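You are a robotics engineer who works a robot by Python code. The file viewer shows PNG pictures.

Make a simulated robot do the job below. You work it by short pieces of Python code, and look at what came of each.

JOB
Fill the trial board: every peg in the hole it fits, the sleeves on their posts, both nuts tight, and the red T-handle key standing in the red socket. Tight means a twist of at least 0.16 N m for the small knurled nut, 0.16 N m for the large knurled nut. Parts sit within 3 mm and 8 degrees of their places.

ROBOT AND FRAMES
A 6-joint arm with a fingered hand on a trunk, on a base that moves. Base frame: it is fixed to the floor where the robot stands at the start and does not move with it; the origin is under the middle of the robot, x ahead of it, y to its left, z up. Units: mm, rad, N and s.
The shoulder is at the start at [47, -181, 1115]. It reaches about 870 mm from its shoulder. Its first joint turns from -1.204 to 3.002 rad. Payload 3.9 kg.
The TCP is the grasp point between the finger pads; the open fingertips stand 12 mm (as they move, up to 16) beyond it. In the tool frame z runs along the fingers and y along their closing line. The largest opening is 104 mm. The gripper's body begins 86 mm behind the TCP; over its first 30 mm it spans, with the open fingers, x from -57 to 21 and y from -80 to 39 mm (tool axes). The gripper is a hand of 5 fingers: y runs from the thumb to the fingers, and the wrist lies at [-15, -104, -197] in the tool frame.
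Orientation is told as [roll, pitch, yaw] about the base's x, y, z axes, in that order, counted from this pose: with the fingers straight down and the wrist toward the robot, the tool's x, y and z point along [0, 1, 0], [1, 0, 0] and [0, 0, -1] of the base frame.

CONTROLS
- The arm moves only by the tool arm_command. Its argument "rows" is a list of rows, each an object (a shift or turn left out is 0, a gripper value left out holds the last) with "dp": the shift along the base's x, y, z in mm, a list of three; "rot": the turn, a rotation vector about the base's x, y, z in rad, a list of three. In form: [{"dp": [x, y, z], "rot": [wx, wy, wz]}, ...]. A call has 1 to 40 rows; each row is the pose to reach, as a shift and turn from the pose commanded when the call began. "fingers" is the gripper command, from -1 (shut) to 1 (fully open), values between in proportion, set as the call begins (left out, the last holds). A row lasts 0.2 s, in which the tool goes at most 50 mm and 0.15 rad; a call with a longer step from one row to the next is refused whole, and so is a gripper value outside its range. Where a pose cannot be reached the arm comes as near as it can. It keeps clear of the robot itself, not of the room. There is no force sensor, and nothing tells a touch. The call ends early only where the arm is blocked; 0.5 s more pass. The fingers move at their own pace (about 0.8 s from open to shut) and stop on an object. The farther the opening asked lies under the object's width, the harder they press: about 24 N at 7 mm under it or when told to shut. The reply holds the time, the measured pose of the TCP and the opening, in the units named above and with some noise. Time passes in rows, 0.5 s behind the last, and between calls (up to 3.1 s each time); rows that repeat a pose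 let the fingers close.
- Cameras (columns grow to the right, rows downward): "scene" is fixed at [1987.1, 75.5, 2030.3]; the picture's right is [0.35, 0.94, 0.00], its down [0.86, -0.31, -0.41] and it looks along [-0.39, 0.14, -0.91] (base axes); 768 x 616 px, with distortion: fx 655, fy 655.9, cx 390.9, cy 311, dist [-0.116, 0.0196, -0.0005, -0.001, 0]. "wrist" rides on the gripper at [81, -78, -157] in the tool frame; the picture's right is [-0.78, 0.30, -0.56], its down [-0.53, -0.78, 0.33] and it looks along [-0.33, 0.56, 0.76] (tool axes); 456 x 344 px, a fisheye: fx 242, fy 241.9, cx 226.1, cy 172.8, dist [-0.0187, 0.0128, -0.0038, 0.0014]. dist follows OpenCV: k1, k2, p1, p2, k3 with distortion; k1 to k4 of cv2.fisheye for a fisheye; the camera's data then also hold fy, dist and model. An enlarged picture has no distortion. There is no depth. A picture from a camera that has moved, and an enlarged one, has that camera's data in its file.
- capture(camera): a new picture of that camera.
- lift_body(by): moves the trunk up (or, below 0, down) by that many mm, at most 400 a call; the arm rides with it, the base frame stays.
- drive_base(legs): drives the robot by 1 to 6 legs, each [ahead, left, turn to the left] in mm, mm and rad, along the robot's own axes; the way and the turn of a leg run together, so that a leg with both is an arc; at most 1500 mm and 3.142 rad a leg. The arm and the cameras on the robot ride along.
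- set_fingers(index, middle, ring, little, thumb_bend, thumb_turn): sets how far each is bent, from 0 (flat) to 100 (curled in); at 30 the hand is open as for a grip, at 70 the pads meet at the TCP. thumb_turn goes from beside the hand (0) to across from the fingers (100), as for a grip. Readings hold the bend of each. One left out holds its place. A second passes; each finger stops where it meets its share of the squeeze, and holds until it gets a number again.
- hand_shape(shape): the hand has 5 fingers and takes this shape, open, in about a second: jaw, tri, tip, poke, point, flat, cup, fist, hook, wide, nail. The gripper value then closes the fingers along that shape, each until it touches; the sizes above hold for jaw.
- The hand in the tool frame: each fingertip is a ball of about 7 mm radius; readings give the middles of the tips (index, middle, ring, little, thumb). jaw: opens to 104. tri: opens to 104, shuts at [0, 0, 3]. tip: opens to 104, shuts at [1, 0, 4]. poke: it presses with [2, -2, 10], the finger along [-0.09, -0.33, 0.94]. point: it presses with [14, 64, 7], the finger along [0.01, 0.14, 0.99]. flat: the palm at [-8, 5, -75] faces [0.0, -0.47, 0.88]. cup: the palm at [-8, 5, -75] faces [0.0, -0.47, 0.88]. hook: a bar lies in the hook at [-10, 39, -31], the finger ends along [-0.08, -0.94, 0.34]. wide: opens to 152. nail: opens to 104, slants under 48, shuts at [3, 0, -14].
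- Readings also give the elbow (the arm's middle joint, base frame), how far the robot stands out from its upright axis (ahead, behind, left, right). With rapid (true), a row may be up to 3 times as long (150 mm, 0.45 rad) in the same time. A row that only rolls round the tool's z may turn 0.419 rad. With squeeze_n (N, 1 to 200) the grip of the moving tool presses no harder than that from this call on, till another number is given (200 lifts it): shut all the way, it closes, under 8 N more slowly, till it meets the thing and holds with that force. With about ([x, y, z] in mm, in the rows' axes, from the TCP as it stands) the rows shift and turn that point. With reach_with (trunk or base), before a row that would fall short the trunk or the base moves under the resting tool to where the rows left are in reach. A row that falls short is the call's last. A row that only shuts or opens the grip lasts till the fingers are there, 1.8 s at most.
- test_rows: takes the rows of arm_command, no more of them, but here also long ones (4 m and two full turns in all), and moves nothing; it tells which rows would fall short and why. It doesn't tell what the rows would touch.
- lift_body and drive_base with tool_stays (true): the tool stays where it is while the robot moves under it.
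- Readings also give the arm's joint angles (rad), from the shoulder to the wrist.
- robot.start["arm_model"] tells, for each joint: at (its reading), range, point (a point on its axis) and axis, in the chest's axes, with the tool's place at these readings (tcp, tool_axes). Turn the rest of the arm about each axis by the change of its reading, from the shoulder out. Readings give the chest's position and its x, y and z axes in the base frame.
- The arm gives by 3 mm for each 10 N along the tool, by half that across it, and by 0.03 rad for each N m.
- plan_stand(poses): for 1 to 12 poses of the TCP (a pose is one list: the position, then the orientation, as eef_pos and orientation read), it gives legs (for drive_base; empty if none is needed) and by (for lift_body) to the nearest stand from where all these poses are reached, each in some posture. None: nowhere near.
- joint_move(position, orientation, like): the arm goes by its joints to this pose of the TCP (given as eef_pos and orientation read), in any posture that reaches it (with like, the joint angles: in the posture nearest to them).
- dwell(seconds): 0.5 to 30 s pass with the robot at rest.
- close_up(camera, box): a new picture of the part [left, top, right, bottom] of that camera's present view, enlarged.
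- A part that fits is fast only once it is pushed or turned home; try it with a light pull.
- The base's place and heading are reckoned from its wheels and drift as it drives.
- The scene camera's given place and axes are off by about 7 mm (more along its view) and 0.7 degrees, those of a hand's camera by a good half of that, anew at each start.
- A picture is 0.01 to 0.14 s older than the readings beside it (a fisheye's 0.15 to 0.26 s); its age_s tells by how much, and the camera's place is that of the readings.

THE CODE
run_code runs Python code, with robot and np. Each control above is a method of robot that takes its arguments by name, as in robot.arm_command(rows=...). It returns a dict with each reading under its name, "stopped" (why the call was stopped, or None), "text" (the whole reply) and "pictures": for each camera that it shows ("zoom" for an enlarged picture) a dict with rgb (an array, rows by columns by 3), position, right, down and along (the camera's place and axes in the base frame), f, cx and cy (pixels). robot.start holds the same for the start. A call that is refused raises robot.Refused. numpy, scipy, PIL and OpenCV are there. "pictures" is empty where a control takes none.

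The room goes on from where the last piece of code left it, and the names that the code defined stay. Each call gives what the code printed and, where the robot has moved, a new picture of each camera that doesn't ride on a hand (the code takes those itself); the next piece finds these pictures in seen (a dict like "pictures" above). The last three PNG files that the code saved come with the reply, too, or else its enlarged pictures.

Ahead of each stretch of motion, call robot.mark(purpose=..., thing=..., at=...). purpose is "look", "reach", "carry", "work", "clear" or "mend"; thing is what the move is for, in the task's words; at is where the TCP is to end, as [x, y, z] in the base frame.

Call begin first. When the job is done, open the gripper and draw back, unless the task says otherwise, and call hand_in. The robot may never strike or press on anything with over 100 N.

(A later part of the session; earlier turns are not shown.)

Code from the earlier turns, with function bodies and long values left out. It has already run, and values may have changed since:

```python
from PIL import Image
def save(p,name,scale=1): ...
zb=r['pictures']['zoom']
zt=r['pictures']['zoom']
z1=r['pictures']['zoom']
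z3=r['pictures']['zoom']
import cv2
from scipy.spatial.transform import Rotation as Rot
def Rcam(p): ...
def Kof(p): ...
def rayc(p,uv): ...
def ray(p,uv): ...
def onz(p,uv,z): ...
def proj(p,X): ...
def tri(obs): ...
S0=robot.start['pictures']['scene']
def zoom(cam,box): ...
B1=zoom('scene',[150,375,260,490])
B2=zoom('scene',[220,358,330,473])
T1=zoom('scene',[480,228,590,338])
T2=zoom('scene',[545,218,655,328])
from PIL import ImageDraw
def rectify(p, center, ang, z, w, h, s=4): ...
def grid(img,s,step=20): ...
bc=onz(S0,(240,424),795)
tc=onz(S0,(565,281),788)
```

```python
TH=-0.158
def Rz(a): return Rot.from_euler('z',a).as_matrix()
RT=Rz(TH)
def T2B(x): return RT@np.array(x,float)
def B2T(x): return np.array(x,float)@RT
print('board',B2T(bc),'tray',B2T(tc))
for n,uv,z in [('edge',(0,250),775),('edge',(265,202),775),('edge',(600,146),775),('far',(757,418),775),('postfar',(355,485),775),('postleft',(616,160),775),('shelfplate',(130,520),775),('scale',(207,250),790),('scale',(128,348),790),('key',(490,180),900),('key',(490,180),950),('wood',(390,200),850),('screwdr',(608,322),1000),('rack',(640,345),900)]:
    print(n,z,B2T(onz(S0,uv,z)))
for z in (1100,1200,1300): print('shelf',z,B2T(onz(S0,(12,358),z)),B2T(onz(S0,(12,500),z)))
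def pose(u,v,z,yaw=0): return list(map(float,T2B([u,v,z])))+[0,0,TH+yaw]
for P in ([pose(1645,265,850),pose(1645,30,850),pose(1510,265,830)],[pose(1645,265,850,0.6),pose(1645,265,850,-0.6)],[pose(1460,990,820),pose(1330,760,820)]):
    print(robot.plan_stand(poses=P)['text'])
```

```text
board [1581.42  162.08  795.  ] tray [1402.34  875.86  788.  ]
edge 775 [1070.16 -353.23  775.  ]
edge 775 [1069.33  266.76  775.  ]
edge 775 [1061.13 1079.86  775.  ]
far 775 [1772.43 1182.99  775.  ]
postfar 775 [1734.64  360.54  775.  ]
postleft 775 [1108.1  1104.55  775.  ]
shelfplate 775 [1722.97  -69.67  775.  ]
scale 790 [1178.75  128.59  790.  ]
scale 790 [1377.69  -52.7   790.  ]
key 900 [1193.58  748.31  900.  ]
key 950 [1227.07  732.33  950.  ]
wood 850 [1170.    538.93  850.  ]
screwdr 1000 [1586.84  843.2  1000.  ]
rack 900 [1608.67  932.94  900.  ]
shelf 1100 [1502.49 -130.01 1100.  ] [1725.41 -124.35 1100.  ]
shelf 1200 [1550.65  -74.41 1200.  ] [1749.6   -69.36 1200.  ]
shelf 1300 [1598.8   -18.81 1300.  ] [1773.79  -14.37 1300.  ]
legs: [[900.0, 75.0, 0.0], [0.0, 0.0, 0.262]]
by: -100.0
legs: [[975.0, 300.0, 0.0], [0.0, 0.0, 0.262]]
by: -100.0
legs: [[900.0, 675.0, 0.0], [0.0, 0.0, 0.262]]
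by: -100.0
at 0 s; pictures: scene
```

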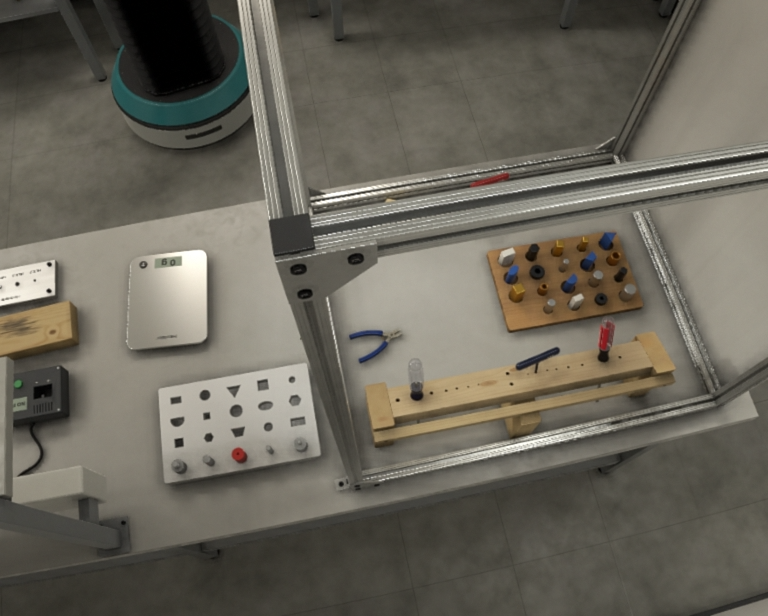

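```python
from scipy.optimize import least_squares
AM=robot.start['arm_model']
Q0=np.array(AM['at']); PT=np.array(AM['point']); AX=np.array(AM['axis']); RNG=np.array(AM['range'])
IDX=[0,1,3,4,5,6]
def fk(q):
    R=np.eye(3); t=np.zeros(3); pts=[]
    for i in range(7):
        pts.append(R@PT[i]+t)
        if i==2: continue
        a=AX[i]/np.linalg.norm(AX[i]); Ri=Rot.from_rotvec(a*(q[i]-Q0[i])).as_matrix()
        t=t+R@(PT[i]-Ri@PT[i]); R=R@Ri
    return R@np.array(AM['tcp'])+t, R@np.array(AM['tool_axes']).T, np.array(pts)
R0=np.array([[0,1,0],[1,0,0],[0,0,-1.]]).T
def Rtool(o): return Rot.from_euler('xyz',o).as_matrix()@R0
def ori(R): return Rot.from_matrix(R@R0.T).as_euler('xyz')
def ik(p,R,q0=None):
    q0=Q0.copy() if q0 is None else np.array(q0,float)
    def f(x):
        q=q0.copy(); q[IDX]=x; pp,RR,_=fk(q)
        return np.r_[pp-p,200*Rot.from_matrix(RR@R.T).as_rotvec()]
    lo,hi=RNG[IDX,0],RNG[IDX,1]
    s=least_squares(f,np.clip(q0[IDX],lo+1e-4,hi-1e-4),bounds=(lo,hi))
    q=q0.copy(); q[IDX]=s.x
    return q,np.linalg.norm(s.fun)
CP=np.array(robot.start['chest position']); CA=np.array(robot.start['chest axes']).T
p,R,pts=fk(np.array(robot.start['joint angles'])); print(CA@p+CP, ori(CA@R), (CA@pts.T).T+CP)
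for dz in (0,-100):
  for P,yaw in [((750,-180,850),0),((750,-180,850),-0.3),((700,-350,850),-0.4),((650,-180,850),0),((550,-180,850),0),((600,0,850),0),((600,-350,850),0),((400,-200,1000),0),((330,-250,1000),0),((330,-400,1000),0),((300,-300,1000),0.6),((250,-450,1000),-0.5)]:
    c=CP+[0,0,dz]
    q,e=ik(CA.T@(np.array(P)-c),CA.T@Rtool([0,0,yaw])); _,_,pts=fk(q)
    print(dz,P,yaw,'err %.1f'%e,q,'elbow',CA@pts[3]+c)
zr=zoom('scene',[90,0,290,160]); save(zr,'zr.png',1.3)
```

```text
[ 522.69 -479.9   942.14] [-0. -0.  0.] [[  47.79 -111.78 1114.93]
 [  47.84 -181.48 1114.95]
 [  69.1  -267.94 1071.05]
 [ 145.48 -469.84  981.8 ]
 [ 238.03 -475.47 1023.09]
 [ 418.1  -494.35 1139.26]
 [ 451.29 -494.46 1095.4 ]]
0 (750, -180, 850) 0 err 0.0 [ 1.18 -0.09  0.    0.86 -0.08 -1.26  0.06] elbow [ 347.12 -152.49  973.62]
0 (750, -180, 850) -0.3 err 0.0 [ 1.19 -0.14  0.    0.8  -0.32 -1.26  0.4 ] elbow [ 346.36 -135.57  976.52]
0 (700, -350, 850) -0.4 err 0.0 [ 1.04  0.17  0.    1.1  -0.08 -1.39  0.29] elbow [ 321.91 -236.14  935.26]
0 (650, -180, 850) 0 err 0.0 [ 0.86 -0.13  0.    1.5  -0.13 -1.57  0.01] elbow [ 285.94 -139.54  887.04]
0 (550, -180, 850) 0 err 0.0 [ 0.63 -0.19  0.    1.94 -0.19 -1.77 -0.07] elbow [ 226.67 -117.92  842.22]
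0 (600, 0, 850) 0 err 58.0 [ 0.86 -0.4   0.    1.46 -0.21 -1.63  0.07] elbow [269.81 -52.14 904.24]
0 (600, -350, 850) 0 err 0.0 [ 0.72  0.38  0.    1.68  0.38 -1.61  0.04] elbow [ 241.33 -305.02  874.74]
0 (400, -200, 1000) 0 err 57.1 [ 0.71  0.78  0.    2.51  1.19 -2.01  0.86] elbow [ 199.35 -414.36  932.67]
0 (330, -250, 1000) 0 err 68.1 [ 0.77  1.08  0.    2.51  1.52 -2.01  0.98] elbow [ 164.33 -472.76 1005.42]
0 (330, -400, 1000) 0 err 82.9 [ 0.56  1.52  0.    2.4   1.45 -1.75  0.8 ] elbow [  82.21 -511.96 1110.9 ]
0 (300, -300, 1000) 0.6 err 67.1 [ 0.57  1.75  0.    2.51  1.91 -1.3   0.32] elbow [  50.25 -506.98 1181.68]
0 (250, -450, 1000) -0.5 err 123.4 [ 0.53  1.66  0.    2.51  1.45 -2.01  1.35] elbow [  64.53 -511.15 1153.06]
-100 (750, -180, 850) 0 err 0.0 [ 1.33 -0.09  0.    0.89 -0.08 -1.44  0.06] elbow [ 365.21 -152.14  921.16]
-100 (750, -180, 850) -0.3 err 0.0 [ 1.34 -0.14  0.    0.84 -0.3  -1.44  0.36] elbow [ 363.9  -134.81  923.8 ]
-100 (700, -350, 850) -0.4 err 0.0 [ 1.21  0.17  0.    1.12 -0.09 -1.57  0.25] elbow [ 348.31 -236.81  884.4 ]
-100 (650, -180, 850) 0 err 0.0 [ 1.05 -0.13  0.    1.52 -0.13 -1.78  0.01] elbow [ 324.96 -138.94  836.68]
-100 (550, -180, 850) 0 err 3.4 [ 0.86 -0.21  0.    1.95 -0.23 -2.01 -0.09] elbow [ 284.53 -113.93  791.77]
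-100 (600, 0, 850) 0 err 59.2 [ 1.07 -0.4   0.    1.47 -0.2  -1.86  0.11] elbow [309.18 -52.14 855.69]
-100 (600, -350, 850) 0 err 0.0 [ 0.93  0.39  0.    1.71  0.4  -1.84  0.05] elbow [ 286.53 -307.6   821.25]
-100 (400, -200, 1000) 0 err 56.4 [ 1.02  0.93  0.    2.51  1.48 -2.01  1.04] elbow [ 218.57 -447.22  911.82]
-100 (330, -250, 1000) 0 err 36.2 [ 1.13  1.2   0.    2.51  1.79 -2.01  1.1 ] elbow [ 163.42 -490.31  974.11]
-100 (330, -400, 1000) 0 err 49.0 [ 0.89  1.63  0.    2.28  1.73 -1.78  0.69] elbow [  56.95 -511.9  1048.93]
-100 (300, -300, 1000) 0.6 err 32.7 [ 0.91  1.83  0.    2.42  2.17 -1.39  0.25] elbow [  10.17 -501.26 1097.04]
-100 (250, -450, 1000) -0.5 err 85.2 [ 0.94  1.8   0.    2.38  1.75 -2.01  1.15] elbow [  14.51 -503.72 1088.89]
at 0 s; pictures: zr.png
```

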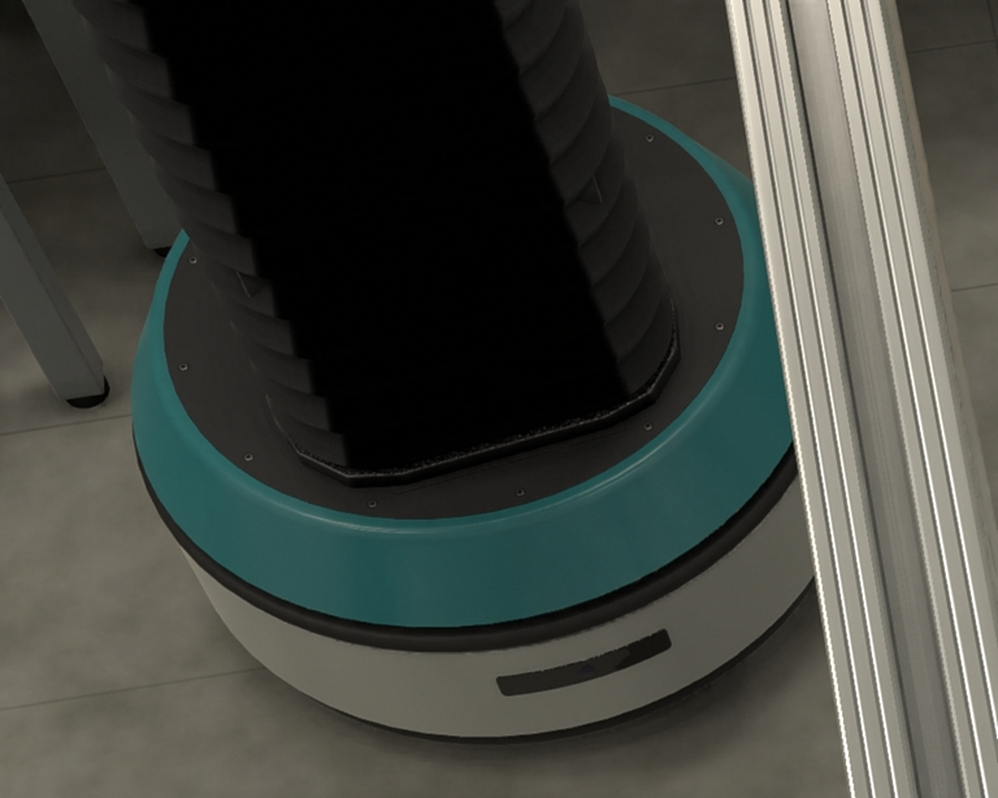

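```python
pts=np.array([(193,260),(183,367),(248,457),(372,504),(520,492),(648,426),(720,326),(719,221),(649,138)])/1.3
def circ(P):
    A=np.c_[2*P[:,0],2*P[:,1],np.ones(len(P))]; s=np.linalg.lstsq(A,(P[:,:2]**2).sum(1),rcond=None)[0]
    return s[:2],np.sqrt(s[2]+s[0]**2+s[1]**2)
for z in (200,250,300):
    print(z,circ(onz(zr,pts,z)),onz(zr,np.array([(350,487),(645,408),(678,365),(297,455)])/1.3,z))
zw=zoom('wrist',[0,0,456,344])
print('legs',B2T(onz(zw,(120/2,205/2),0)),B2T(onz(zw,(258/2,208/2),0)),B2T(onz(zw,(363/2,416/2),0)),B2T(onz(zw,(420/2,368/2),0)))
print('legs far',B2T(onz(S0,(215,557),0)),B2T(onz(S0,(605,474),0)))
print('behind',onz(S0,(100,81),0),onz(S0,(338,40),0),onz(S0,(565,28),0))
```

```text
200 (array([-84.5 , -35.43]), np.float64(224.01127895366224)) [[  88.55 -157.55  200.  ]
 [  88.95   81.2   200.  ]
 [  53.56  117.23  200.  ]
 [  41.34 -190.46  200.  ]]
250 (array([-27.91, -32.4 ]), np.float64(217.89175540687592)) [[ 140.41 -151.18  250.  ]
 [ 140.8    81.05  250.  ]
 [ 106.38  116.09  250.  ]
 [  94.5  -183.19  250.  ]]
300 (array([ 28.69, -29.37]), np.float64(211.77223186008948)) [[ 192.28 -144.82  300.  ]
 [ 192.65   80.89  300.  ]
 [ 159.2   114.95  300.  ]
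 [ 147.65 -175.92  300.  ]]
legs [1164.3  1130.72    0.  ] [1744.96 1125.19    0.  ] [1139.06 -102.98    0.  ] [1740.23 -104.71    0.  ]
legs far [1735.14 -102.67    0.  ] [1725.06 1111.92   -0.  ]
behind [-297.43 -392.9     0.  ] [-148.1   619.45    0.  ] [ 111.67 1580.6     0.  ]
at 0 s; pictures: 022_zoom.png
```

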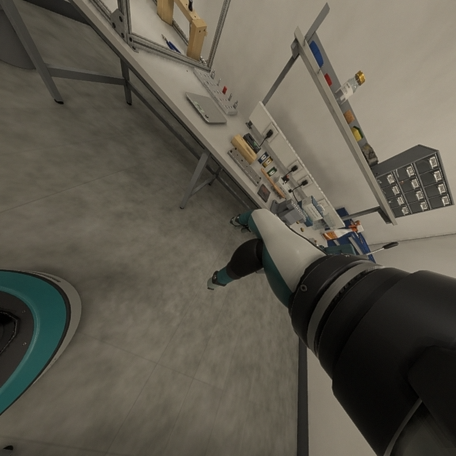

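```python
AXn=np.array([a/np.linalg.norm(a) if np.linalg.norm(a)>0 else a for a in AX])
TCP0=np.array(AM['tcp']); TA0=Rot.from_matrix(np.array(AM['tool_axes']).T).as_matrix()
def rodr(v): return cv2.Rodrigues(np.array(v,float))[0]
def logR(R): return cv2.Rodrigues(np.array(R,float))[0].ravel()
def fk2(q):
    R=np.eye(3); t=np.zeros(3); pts=[]; ax=[]
    for i in range(7):
        pts.append(R@PT[i]+t); ax.append(R@AXn[i])
        if i==2: continue
        Ri=rodr(AXn[i]*(q[i]-Q0[i])); t=t+R@(PT[i]-Ri@PT[i]); R=R@Ri
    return R@TCP0+t,R@TA0,np.array(pts),np.array(ax)
def ik2(p,R,q0,n=60):
    q=np.array(q0,float)
    for it in range(n):
        pp,RR,pts,ax=fk2(q); e=np.r_[p-pp,200*logR(R@RR.T)]
        if np.linalg.norm(e)<0.05: break
        J=np.vstack([np.cross(ax[IDX],pp-pts[IDX]).T,200*ax[IDX].T])
        d=np.linalg.solve(J.T@J+25*np.eye(6),J.T@e); m=np.abs(d).max()
        if m>0.3: d*=0.3/m
        q[IDX]=np.clip(q[IDX]+d,RNG[IDX,0]+0.05,RNG[IDX,1]-0.05)
    return q,np.linalg.norm(e),pts
def study(bu,bv,h,dz,P,yaws=np.arange(0,2.6,0.1)):
    Rb=Rz(h); c=np.array([bu,bv,0])+Rb@(CP-[2.8,2.4,0]+[0,0,dz]); Rc=Rb@CA
    q,e,pts=ik2(Rc.T@(np.array(P)-c),Rc.T@Rtool([0,0,0]),[1,0.5,0,1.2,0.4,-1.4,0],200)
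    if e>0.5: return 'no'
    out=[]; el=Rc@pts[3]+c
    for sg in (-1,1):
        qq=q.copy(); last=0; zmin=el[2]
        for y in yaws:
            qq,e,pp=ik2(Rc.T@(np.array(P)-c),Rc.T@Rtool([0,0,sg*y]),qq)
            if e>0.5: break
            last=sg*y; zmin=min(zmin,(Rc@pp[3]+c)[2])
        out.append((round(last,1),int(zmin)))
    return [tuple(map(float,o)) for o in out],el.round(),q.round(2)
for h,bu,bv in [(0.4,850,250),(0.8,850,250),(1.2,860,200),(1.5,880,150)]:
  for dz in (0,60):
    print('h',h,'dz',dz)
    for P in [(1645,277,840),(1645,45,840),(1510,277,830),(1510,45,830),(1450,160,1000)]:
        print('   ',P,study(bu,bv,h,dz,P))
```

```text
h 0.4 dz 0
    (1645, 277, 840) ([(-0.6, 972.0), (0.9, 970.0)], array([1243.,  208.,  973.]), array([ 1.18,  0.02,  0.  ,  0.8 , -0.23, -1.23,  0.39]))
    (1645, 45, 840) ([(-1.2, 940.0), (0.8, 943.0)], array([1244.,   54.,  943.]), array([ 0.99,  0.47,  0.  ,  1.07,  0.23, -1.32,  0.15]))
    (1510, 277, 830) ([(-1.3, 864.0), (1.9, 860.0)], array([1148.,  215.,  864.]), array([ 0.76, -0.11,  0.  ,  1.57, -0.34, -1.58,  0.32]))
    (1510, 45, 830) ([(-1.2, 856.0), (1.7, 879.0)], array([1142.,  -53.,  880.]), array([ 0.45,  0.68,  0.  ,  1.84,  0.42, -1.53,  0.51]))
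    (1450, 160, 1000) no
h 0.4 dz 60
    (1645, 277, 840) ([(-0.5, 1020.0), (0.8, 1017.0)], array([1237.,  205., 1020.]), array([ 1.14,  0.02,  0.  ,  0.68, -0.24, -1.08,  0.43]))
    (1645, 45, 840) ([(-1.1, 984.0), (0.7, 986.0)], array([1234.,   56.,  987.]), array([ 0.93,  0.45,  0.  ,  0.98,  0.22, -1.17,  0.16]))
    (1510, 277, 830) ([(-1.7, 906.0), (2.1, 902.0)], array([1127.,  204.,  906.]), array([ 0.67, -0.1 ,  0.  ,  1.5 , -0.34, -1.43,  0.37]))
    (1510, 45, 830) ([(-1.5, 899.0), (1.9, 918.0)], array([1121.,  -43.,  919.]), array([ 0.37,  0.62,  0.  ,  1.76,  0.34, -1.38,  0.49]))
    (1450, 160, 1000) no
h 0.8 dz 0
    (1645, 277, 840) ([(-1.3, 912.0), (1.5, 912.0)], array([1277.,  151.,  913.]), array([ 0.76,  0.62,  0.  ,  1.34,  0.17, -1.47,  0.59]))
    (1645, 45, 840) no
    (1510, 277, 830) ([(-0.5, 848.0), (2.2, 870.0)], array([1220.,   66.,  870.]), array([ 0.35,  0.69,  0.  ,  1.97,  0.22, -1.71,  0.9 ]))
    (1510, 45, 830) no
    (1450, 160, 1000) no
h 0.8 dz 60
    (1645, 277, 840) ([(-1.2, 954.0), (1.4, 954.0)], array([1262.,  149.,  955.]), array([ 0.69,  0.58,  0.  ,  1.27,  0.14, -1.33,  0.62]))
    (1645, 45, 840) no
    (1510, 277, 830) ([(-0.9, 892.0), (2.3, 908.0)], array([1193.,   68.,  909.]), array([ 0.26,  0.61,  0.  ,  1.88,  0.13, -1.56,  0.89]))
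    (1510, 45, 830) no
    (1450, 160, 1000) no
h 1.2 dz 0
    (1645, 277, 840) no
    (1645, 45, 840) no
    (1510, 277, 830) no
    (1510, 45, 830) no
    (1450, 160, 1000) no
h 1.2 dz 60
    (1645, 277, 840) no
    (1645, 45, 840) no
    (1510, 277, 830) no
    (1510, 45, 830) no
    (1450, 160, 1000) no
h 1.5 dz 0
    (1645, 277, 840) no
    (1645, 45, 840) no
    (1510, 277, 830) no
    (1510, 45, 830) no
    (1450, 160, 1000) no
h 1.5 dz 60
    (1645, 277, 840) no
    (1645, 45, 840) no
    (1510, 277, 830) no
    (1510, 45, 830) no
    (1450, 160, 1000) no
at 0 s; pictures: none, as the robot has not moved
```

```python
import pickle
ST={}
LOG=[]
def upd(r):
    for k,v in r.items():
        if k not in('pictures','text','arm_model'): ST[k]=v
    LOG.append(dict(ST))
    if r.get('stopped'): print('STOPPED:',r['stopped'])
    return r
upd(robot.start)
def tcp(): return np.array(ST['eef_pos'],float)
def Rt(): return Rtool(ST['orientation'])
def base():
    x,y,h=ST['robot x, y, heading']; return np.r_[B2T([x,y,0])[:2],h-TH]
def show():
    print('t',ST['t'],'tcpT',B2T(tcp()),'oriT',ori(RT.T@Rt()).round(3).tolist(),'open',ST['opening'],'base',base(),'elbowT',B2T(ST['elbow']),'q',ST['joint angles'])
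def mkrows(way,v=40.,w=0.12,acc=15.,blend=25.):
    # way: list of (dp, rotvec) from the present commanded pose; smooth polyline
    P=np.array([np.zeros(6)]+[np.r_[a,b] for a,b in way])
    seg=np.maximum(np.linalg.norm(np.diff(P[:,:3],axis=0),axis=1),np.linalg.norm(np.diff(P[:,3:],axis=0),axis=1)*v/w)
    s=np.r_[0,np.cumsum(np.maximum(seg,1e-6))]; L=s[-1]
    def at(x): return np.array([np.interp(x,s,P[:,k]) for k in range(6)])
    def sm(x):
        b=min(blend,x,L-x)
        return np.mean([at(x+o) for o in np.linspace(-b,b,9)],0) if b>0 else at(x)
    n=1
    while True:
        sp=np.array([min(v,acc*(i+1),acc*(n-i)) for i in range(n)])
        if sp.sum()>=L-1e-9: break
        n+=1
    xs=np.cumsum(sp)/sp.sum()*L
    return [dict(dp=[float(a) for a in sm(x)[:3]],rot=[float(a) for a in sm(x)[3:]]) for x in xs]
def go(way,fingers=None,v=40.,w=0.12,acc=15.,blend=25.,hold=0,test=False,**kw):
    # way: list of (position in base frame, tool rotation matrix or None)
    p0,Rr=tcp(),Rt(); W=[]; last=np.zeros(3)
    for p,R in way:
        if R is not None: last=logR(R@Rr.T)
        W.append((np.array(p,float)-p0,last))
    rows=mkrows(W,v,w,acc,blend); rows+=[rows[-1]]*hold
    if test: return robot.test_rows(rows=rows)
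    if fingers is not None: kw['fingers']=float(fingers)
    return upd(robot.arm_command(rows=rows,**kw))
def RY(yaw,pitch=0,roll=0): return RT@Rtool([roll,pitch,yaw])
def legs_to(poses):
    cur=base(); L=[]
    for P in poses:
        P=np.array(P,float); th=P[2]-cur[2]; d=Rz(-cur[2])[:2,:2]@(P[:2]-cur[:2])
        if abs(th)>1e-6: d=np.linalg.solve(np.array([[np.sin(th),-(1-np.cos(th))],[1-np.cos(th),np.sin(th)]])/th,d)
        L.append([float(d[0]),float(d[1]),float(th)]); cur=P
    return L
def drive(poses,**kw): return upd(robot.drive_base(legs=legs_to(poses),**kw))
robot.mark(purpose='reach',thing='pegs on the tray',at=[float(a) for a in T2B([1030,875,1000])])
r=upd(robot.lift_body(by=80)); print(r['text'])
b=np.array(ST['robot x, y, heading'])
tgt=np.r_[b[:2],0]+Rz(b[2])@np.array([570,-336,1000])
print(go([(tgt,Rtool([0,0,b[2]-0.4]))],test=True)['text'])
```

```text
t: 1.6
eef_pos: [524.7, -483.8, 1016.0]
orientation: [0.001, -0.003, 0.0]
opening: 103.4
shape: jaw
bend: [30.0, 30.0, 30.0, 30.0, 30.0, 97.0]
fingertips: [[5.7, 58.0, 3.3], [-11.6, 58.7, 3.6], [-27.8, 58.7, 0.3], [-42.9, 57.0, -18.3], [-0.6, -59.0, 2.1]]
joint angles: [0.618, 0.92, 0.0, 1.716, 0.911, -1.566, 0.113]
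elbow: [158.4, -444.3, 1043.6]
trunk travel left (down, up): [-305.0, 152.0]
robot x, y, heading: [2.8, 2.4, -0.005]
stands out: [600.0, 304.0, 289.0, 547.0]
chest position: [-12.1, -4.7, 1200.5]
chest axes: [[0.998, 0.0003, -0.0635], [0.0, 1.0, 0.004], [0.0635, -0.004, 0.998]]
every row is in reach
fingertips at the last pose, as now bent (base frame): [[625.0, -352.0, 1001.0], [619.0, -368.0, 1000.0], [612.0, -384.0, 1004.0], [605.0, -397.0, 1023.0], [515.0, -312.0, 1002.0]]
at 2 s; pictures: scene
```

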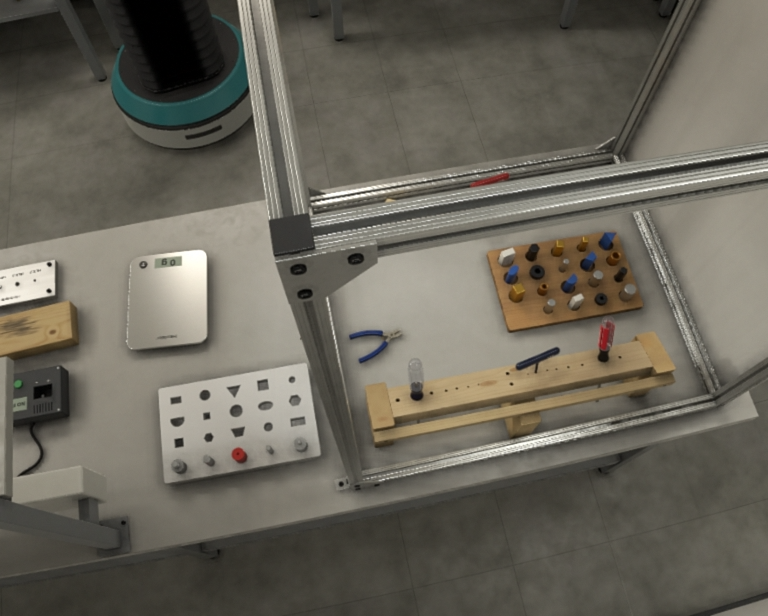

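```python
go([(tgt,Rtool([0,0,b[2]-0.4]))]); show()
r=drive([(390,965,0.4)]); print(r['text']); show()
def cap(cam='wrist'):
    r=robot.capture(camera=cam); upd(r); p=r['pictures'][cam]; p['st']=dict(ST); return p
def zoom(cam,box):
    r=robot.close_up(camera=cam,box=[float(b) for b in box]); p=r['pictures']['zoom']; p['st']=dict(ST); return p
w1=cap(); save(w1,'w1.png',2.5)
r=robot.capture(camera='wrist'); print(r.keys(), r['text'])
```

```text
t 3.8 tcpT [ 616.11 -242.38 1004.3 ] oriT [0.001, 0.005, -0.246] open 103.4 base [2.39 2.81 0.15] elbowT [ 299.41 -205.15  976.6 ] q [0.787, 0.211, 0.0, 1.738, -0.03, -1.857, 0.295]
t: 9.1
eef_pos: [1191.0, 706.1, 1004.5]
orientation: [0.0, 0.005, -0.169]
opening: 103.4
shape: jaw
bend: [30.0, 30.0, 30.0, 30.0, 30.0, 97.0]
fingertips: [[5.7, 58.0, 3.3], [-11.6, 58.7, 3.6], [-27.8, 58.7, 0.3], [-42.9, 57.0, -18.3], [-0.6, -59.0, 2.1]]
joint angles: [0.785, 0.216, 0.0, 1.744, -0.023, -1.859, 0.297]
elbow: [870.1, 717.7, 975.7]
trunk travel left (down, up): [-305.0, 152.0]
robot x, y, heading: [557.5, 901.1, 0.235]
stands out: [640.0, 299.0, 284.0, 407.0]
chest position: [547.8, 896.9, 1200.6]
chest axes: [[0.9706, 0.2319, -0.0652], [-0.2323, 0.9726, 0.0013], [0.0637, 0.0139, 0.9979]]
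t 9.1 tcpT [1065.06  884.7  1004.5 ] oriT [0.0, 0.005, -0.011] open 103.4 base [408.77 977.59   0.39] elbowT [746.34 845.66 975.7 ] q [0.785, 0.216, 0.0, 1.744, -0.023, -1.859, 0.297]
dict_keys(['stopped', 'text', 'taken', 'pictures']) taken
at 9 s; pictures: scene, w1.png
```

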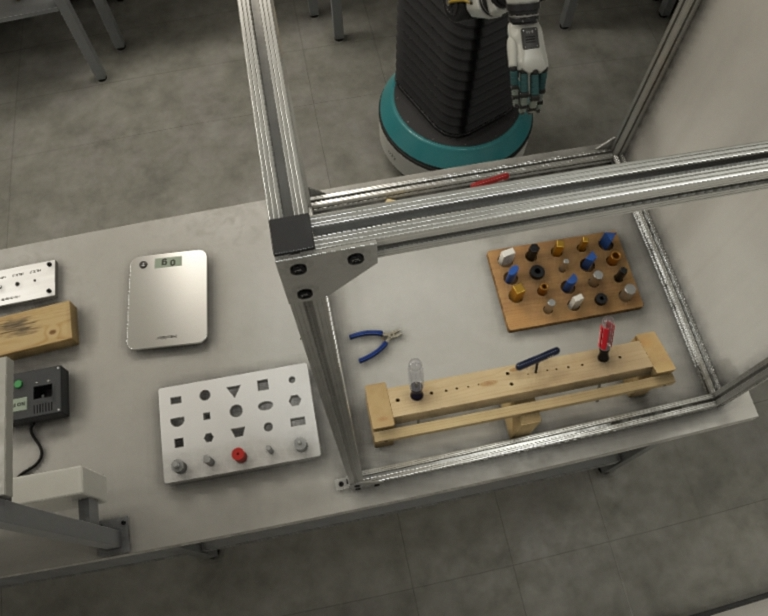

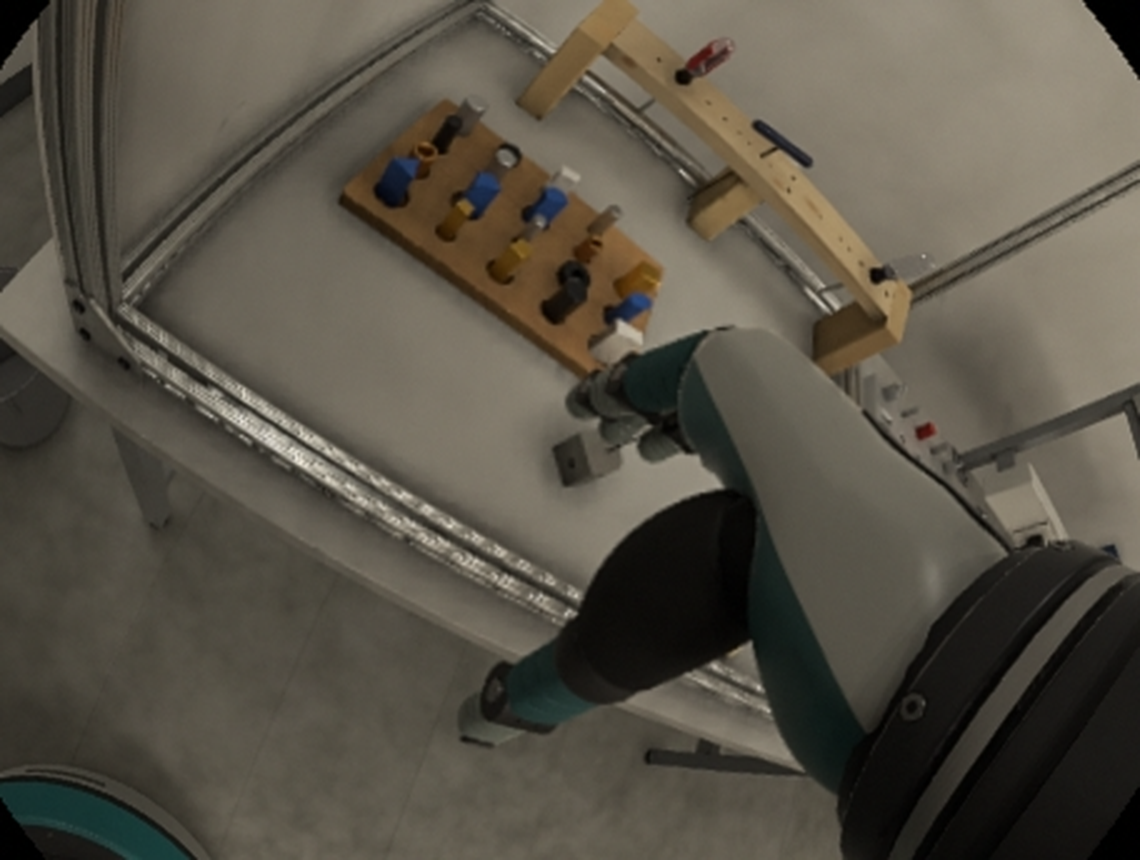

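```python
w1a=zoom('wrist',[130,25,275,165]); save(w1a,'a.png',2.2)
w1b=zoom('wrist',[205,135,290,205]); save(w1b,'b.png',2.2)
s1=zoom('scene',[450,0,590,125]); save(s1,'c.png',1.3)
for p in (w1a,w1b): print({k:(v if k!='rgb' else v.shape) for k,v in p.items() if k!='st'})
```

```text
{'position': array([1129. ,  800.7, 1162.2]), 'right': array([ 0.16, -0.82,  0.55]), 'down': array([-0.86, -0.4 , -0.33]), 'along': array([ 0.49, -0.42, -0.76]), 'f': 625.6, 'cx': 307.4, 'cy': 474.4, 'age_s': 0.233, 'rgb': (456, 456, 3)}
{'position': array([1129. ,  800.7, 1162.2]), 'right': array([ 0.16, -0.82,  0.55]), 'down': array([-0.86, -0.4 , -0.33]), 'along': array([ 0.49, -0.42, -0.76]), 'f': 1262.4, 'cx': 111.2, 'cy': 243.2, 'age_s': 0.233, 'rgb': (456, 456, 3)}
at 9 s; pictures: a.png, b.png, c.png
```

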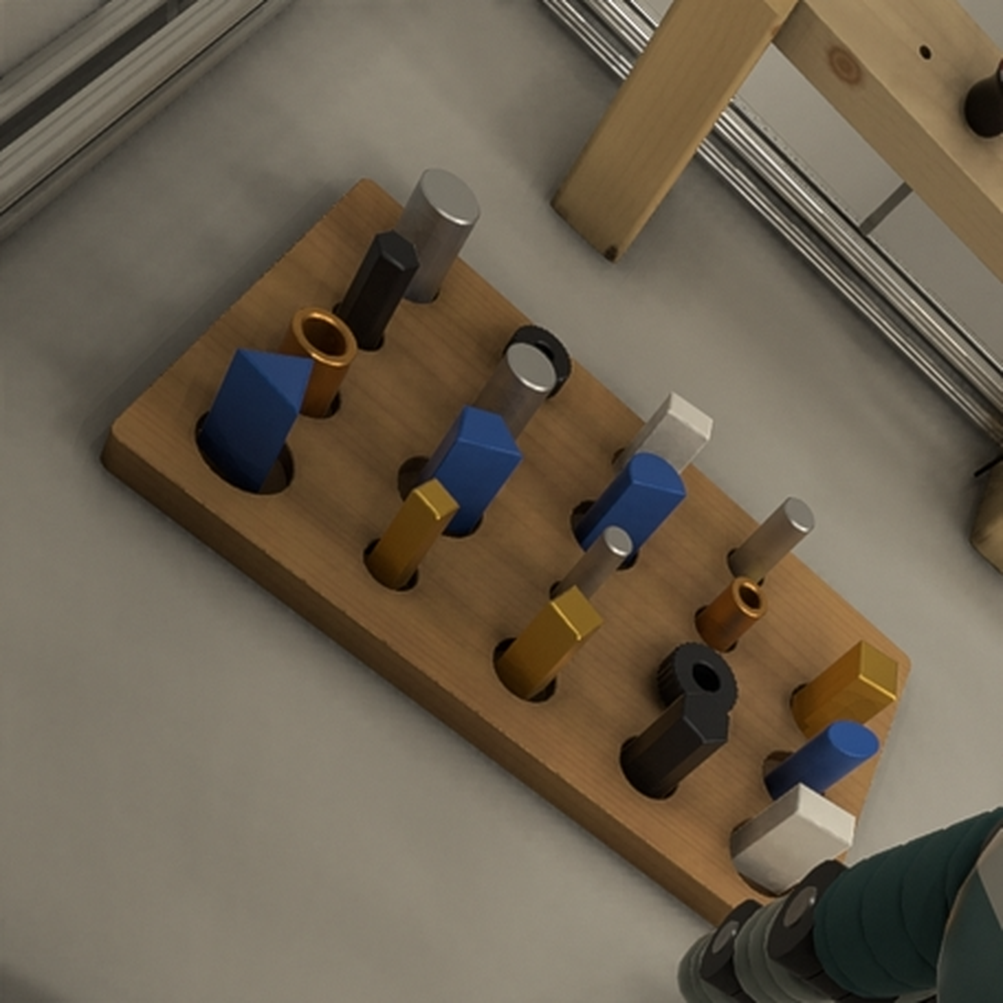

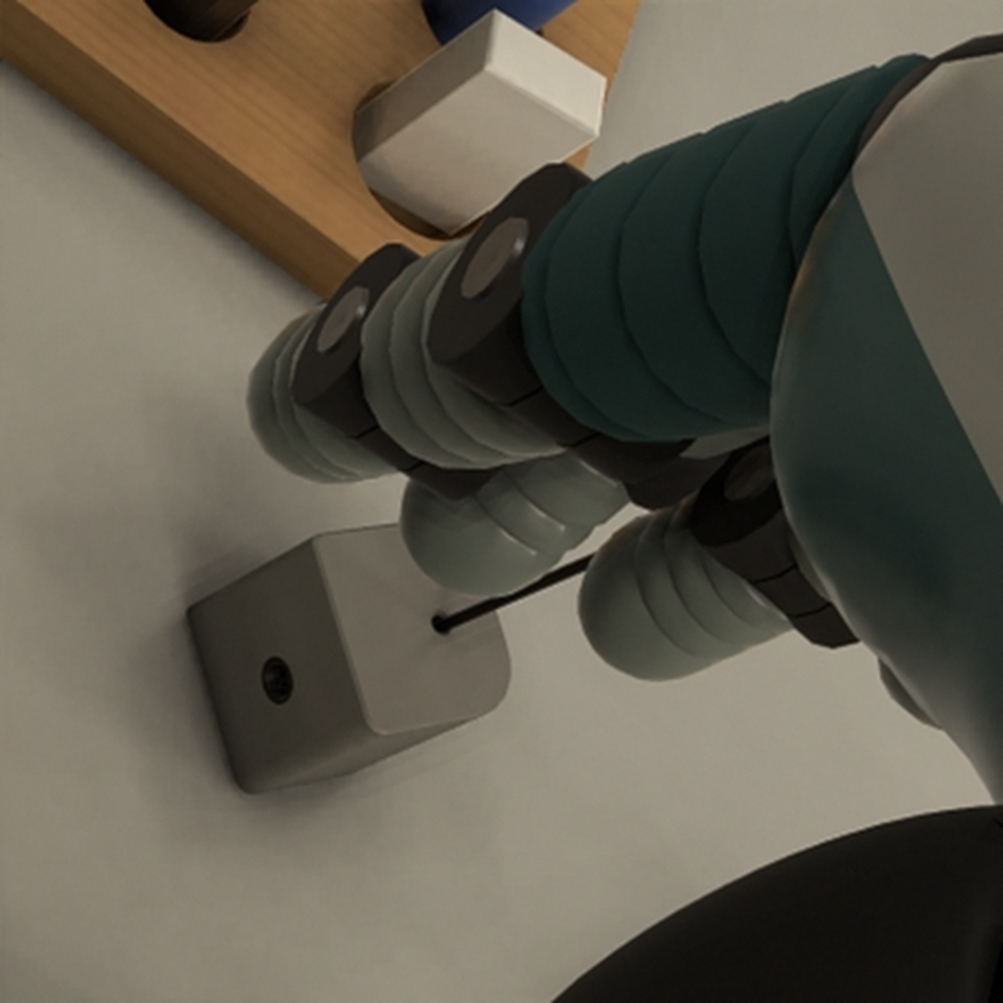

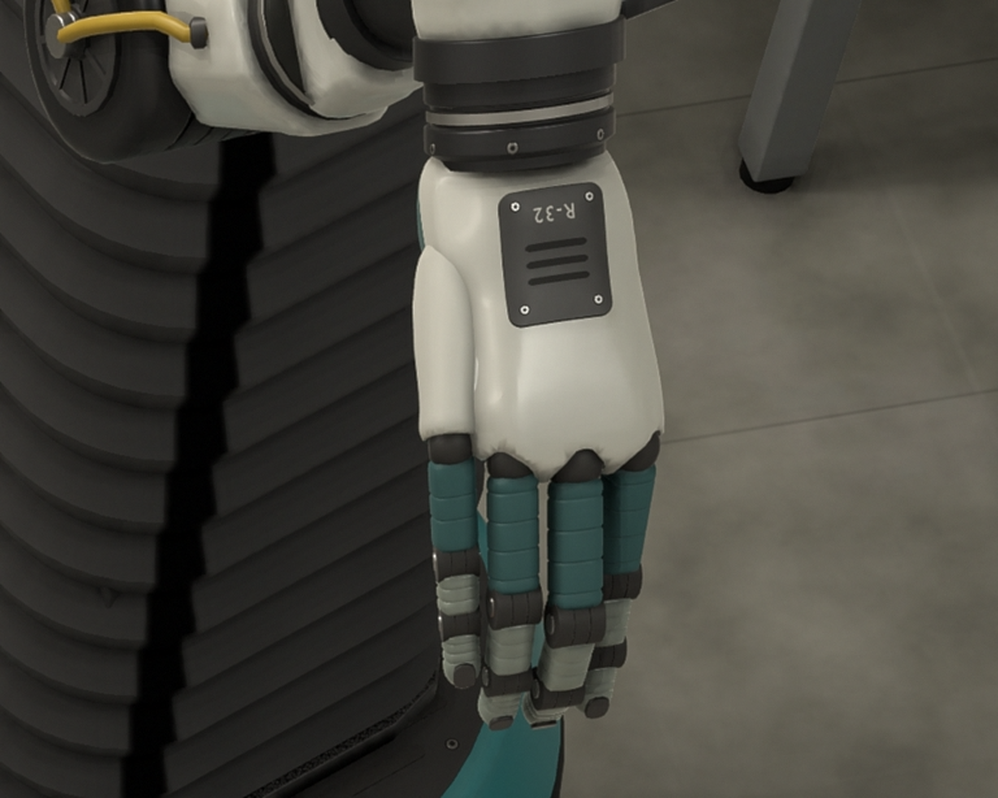

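```python
pairs={'triL':((238,350),T2,(711,127)),'triF':((313,357),T2,(668,197)),'triN':((298,414),T2,(614,123)),'r24':((449,197),T2,(829,596)),'r20':((531,368),T2,(554,479)),'r16':((797,515),T2,(159,708)),'r12':((617,543),T2,(283,368)),'slL':((324,336),T2,(705,317)),'slS':((748,597),T2,(98,575)),'sq20':((878,670),T1,(437,506)),'nutL':((703,675),T1,(594,360)),'cNL':((112,428),T2,(706,108)),'cFL':((363,178),T2,(940,738)),'cFR':((910,660),T1,(358,856)),'cFLb':((363,178),T2,(940,738))}
for k,(a,p,b) in pairs.items():
    X,e=tri([(w1a,np.array(a)/2.2),(p,np.array(b)/1.5)]); print(k,B2T(X),round(e[0],1))
for z in (765,775): print('holder base',z,B2T(onz(w1b,np.array([(188,610),(243,795)])/2.2,z)))
for z in (810,820,830): print('holder top',z,B2T(onz(w1b,np.array([(315,537),(378,738),(440,624)])/2.2,z)))
for z in (880,900,920,940): print('key',z,B2T(onz(z1,[(380,285),(278,318),(484,256)],z)).ravel())
print('screwdriver',B2T(tri([(w1,np.array((728,42))/2.5),(z3,(475,198))])[0]),B2T(tri([(w1,np.array((683,77))/2.5),(z3,(467,265))])[0]))
print('hand in scene',proj(s1,tcp()+Rt()@np.array(ST['fingertips'][0]))*1.3,proj(s1,tcp()+Rt()@np.array(ST['fingertips'][3]))*1.3)
print('hand in wrist',proj(w1b,tcp()+(Rt()@np.array(ST['fingertips']).T).T)*2.2)
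```

```text
triL [1333.86 1023.03  838.32] 18.9
triF [1352.05 1005.94  838.14] 19.6
triN [1328.51  999.33  837.73] 19.3
r24 [1467.16 1007.68  835.36] 18.6
r20 [1424.16  951.95  834.31] 19.3
r16 [1468.29  836.6   831.35] 20.0
r12 [1382.3   895.14  832.76] 19.9
slL [1380.48 1010.41  823.55] 19.2
slS [1425.08  837.13  818.36] 20.4
sq20 [1426.67  778.62  831.15] 20.1
nutL [1383.58  837.45  808.95] 21.0
cNL [1310.26 1041.46  804.01] 19.0
cFL [1495.24 1040.48  798.26] 18.8
cFR [1499.34  744.76  793.17] 20.0
cFLb [1495.24 1040.48  798.26] 18.8
holder base 765 [[1253.28  798.02  765.  ]
 [1226.45  775.14  765.  ]]
holder base 775 [[1246.63  802.31  775.  ]
 [1220.48  780.01  775.  ]]
holder top 810 [[1249.87  800.24  810.  ]
 [1222.84  776.93  810.  ]
 [1249.58  772.2   810.  ]]
holder top 820 [[1242.46  805.01  820.  ]
 [1216.2   782.36  820.  ]
 [1242.18  777.77  820.  ]]
holder top 830 [[1235.05  809.79  830.  ]
 [1209.56  787.8   830.  ]
 [1234.78  783.34  830.  ]]
key 880 [1180.87  754.57  880.   1188.29  711.29  880.   1175.4   798.52  880.  ]
key 900 [1194.25  748.19  900.   1201.54  705.66  900.   1188.87  791.37  900.  ]
key 920 [1207.64  741.8   920.   1214.8   700.02  920.   1202.35  784.22  920.  ]
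key 940 [1221.02  735.41  940.   1228.05  694.39  940.   1215.82  777.07  940.  ]
screwdriver [1581.64  865.75 1001.7 ] [1630.04  864.34  923.31]
hand in scene [693.71 715.53] [567.08 689.38]
hand in wrist [[ 380.95  404.7 ]
 [ 539.99  514.87]
 [ 708.35  605.48]
 [ 998.27  648.55]
 [ -72.3  1984.19]]
at 9 s; pictures: none, as the robot has not moved
```

```python
CAL=[]   # fingertip calibration pictures
CAL.append(w1b); CAL.append(zoom('wrist',[170,255,230,310]))
save(CAL[-1],'a.png',2)
r=upd(robot.hand_shape(shape='tri')); print(r['text'])
w2=cap(); save(w2,'b.png',2.5)
s2=zoom('scene',[470,20,590,125]); save(s2,'c.png',1.3)
```

```text
t: 10.0
eef_pos: [1190.3, 707.5, 1003.4]
orientation: [0.002, 0.005, -0.169]
opening: 101.8
shape: tri
bend: [31.0, 30.0, 94.0, 93.0, 30.0, 97.0]
fingertips: [[9.3, 58.2, 3.1], [-9.2, 58.9, 4.0], [-25.2, -6.3, -53.3], [-36.2, -8.9, -56.5], [-0.2, -60.1, 1.4]]
joint angles: [0.789, 0.211, 0.0, 1.738, -0.03, -1.859, 0.295]
elbow: [871.4, 716.4, 976.4]
trunk travel left (down, up): [-305.0, 152.0]
robot x, y, heading: [557.3, 900.6, 0.235]
stands out: [640.0, 298.0, 284.0, 402.0]
chest position: [546.2, 895.2, 1200.3]
chest axes: [[0.9706, 0.2319, -0.064], [-0.2322, 0.9727, 0.0026], [0.0629, 0.0123, 0.9979]]
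at 10 s; pictures: scene, a.png, b.png, c.png
```

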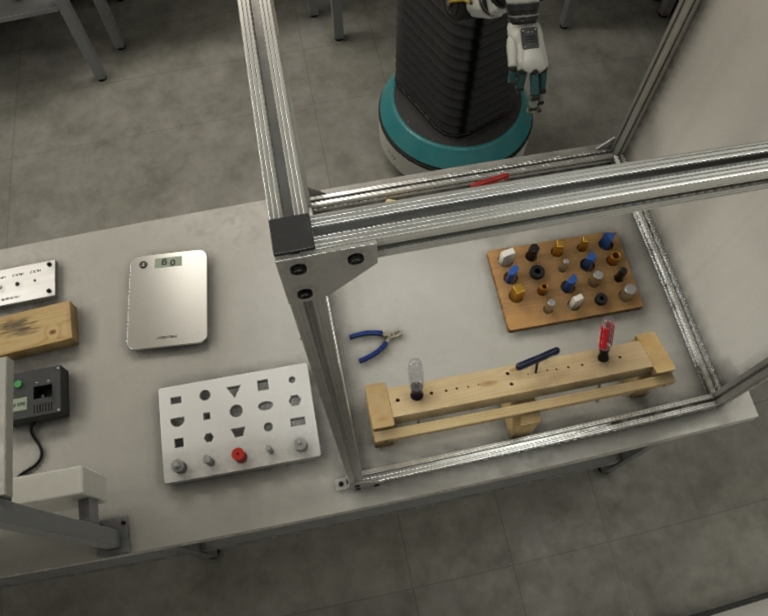

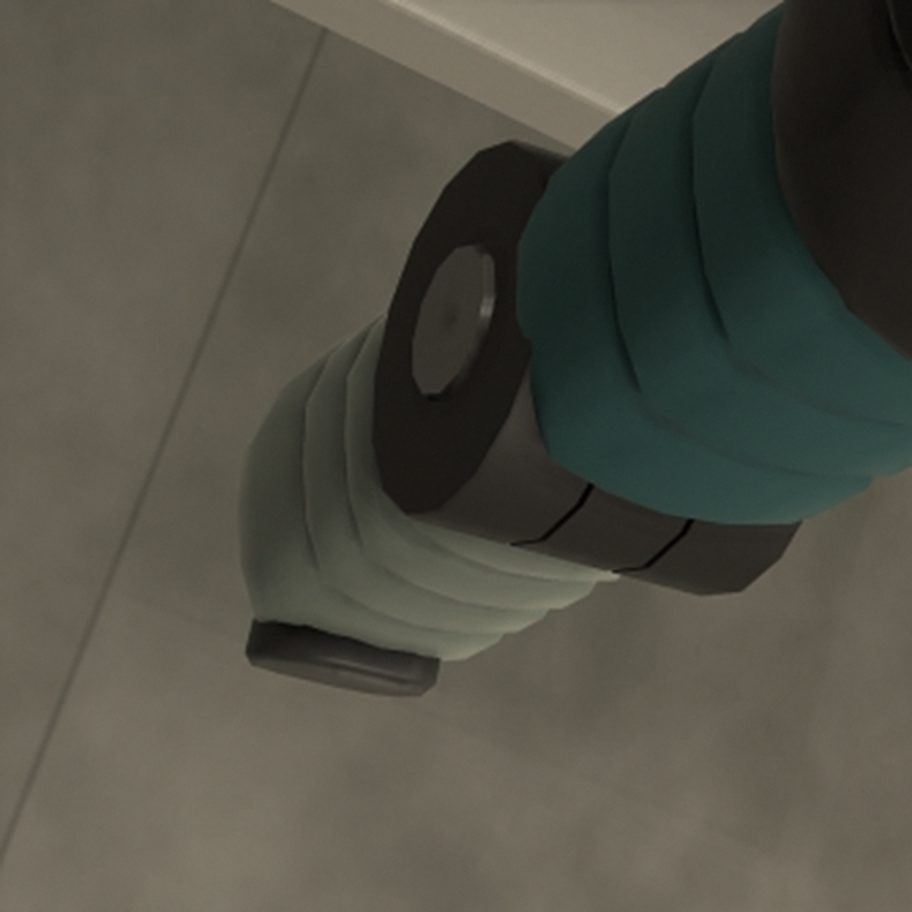

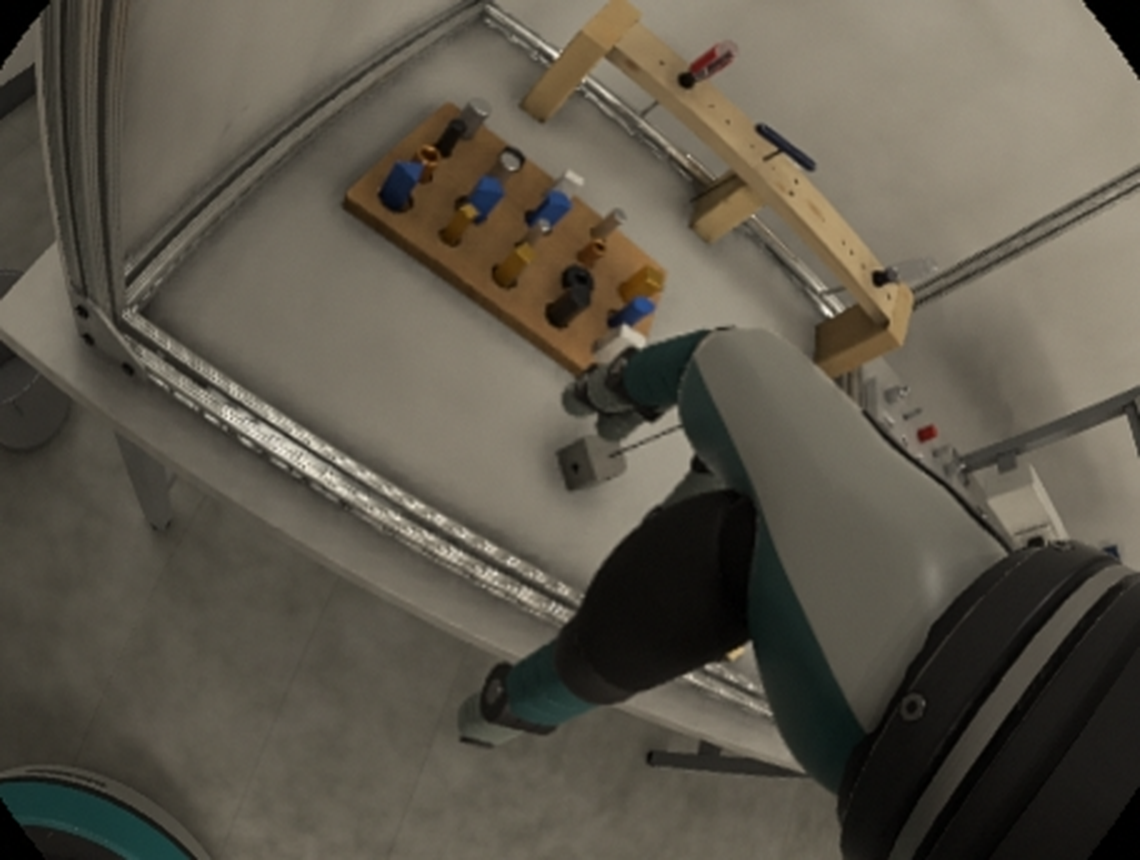

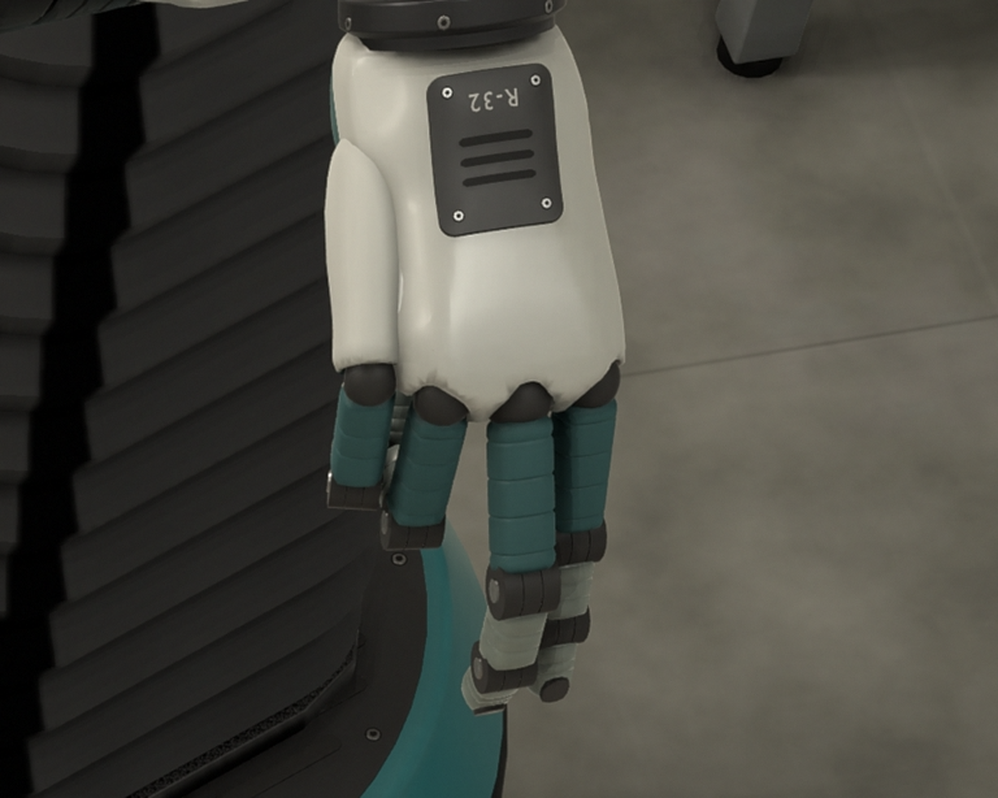

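```python
ps=[zoom('wrist',[130,25,275,165]) for i in range(6)]
g=[cv2.cvtColor(p['rgb'],cv2.COLOR_RGB2GRAY).astype(np.float32) for p in ps]
for p,gg in zip(ps,g):
    print(p['position'],p['along'].round(4).tolist(),p['right'].round(4).tolist(),p['age_s'],cv2.phaseCorrelate(g[0],gg)[0])
print(np.std(g[1]-g[0]))
r=robot.test_rows(rows=[dict(dp=[0,0,0])]); print(r)
# nominal mount
p=ps[-1]; print(Rt().T@(p['position']-tcp()), (Rcam(p)@Rt()).round(4).tolist())
CAL.append(zoom('wrist',[205,135,290,205])); save(CAL[-1],'a.png',2.2)
```

```text
[1128.   799.3 1162.4] [0.488, -0.4222, -0.764] [0.1626, -0.8159, 0.5548] 0.236 (0.0, 0.0)
[1128.   799.3 1162.4] [0.488, -0.4222, -0.764] [0.1626, -0.8159, 0.5548] 0.236 (-0.002087719637643204, -0.00147821679234994)
[1128.   799.3 1162.4] [0.488, -0.4222, -0.764] [0.1626, -0.8159, 0.5548] 0.236 (-0.0007985741964375848, -0.009874400729643185)
[1128.   799.3 1162.4] [0.488, -0.4222, -0.764] [0.1626, -0.8159, 0.5548] 0.236 (-0.0007905064890110225, -0.007178203900991775)
[1128.   799.3 1162.4] [0.488, -0.4222, -0.764] [0.1626, -0.8159, 0.5548] 0.236 (-0.0013397446886642683, -0.009128698871506913)
[1128.   799.3 1162.4] [0.488, -0.4222, -0.764] [0.1626, -0.8159, 0.5548] 0.236 (-0.0050069787314157566, -0.007299148583740589)
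1.9410032
{'stopped': None, 'text': 'every row is in reach\nfingertips at the last pose, as now bent (base frame): [[1248.0, 706.0, 1001.0], [1246.0, 688.0, 1000.0], [1179.0, 683.0, 1057.0], [1175.0, 673.0, 1061.0], [1131.0, 717.0, 1003.0]]', 'every row is in reach': '', 'fingertips at the last pose, as now bent (base frame)': [[1248.0, 706.0, 1001.0], [1246.0, 688.0, 1000.0], [1179.0, 683.0, 1057.0], [1175.0, 673.0, 1061.0], [1131.0, 717.0, 1003.0]], 'pictures': {}}
[  80.33  -77.65 -158.45] [[-0.7759, 0.2947, -0.5578], [-0.5342, -0.7773, 0.3323], [-0.3356, 0.5558, 0.7605]]
at 10 s; pictures: scene, a.png
```

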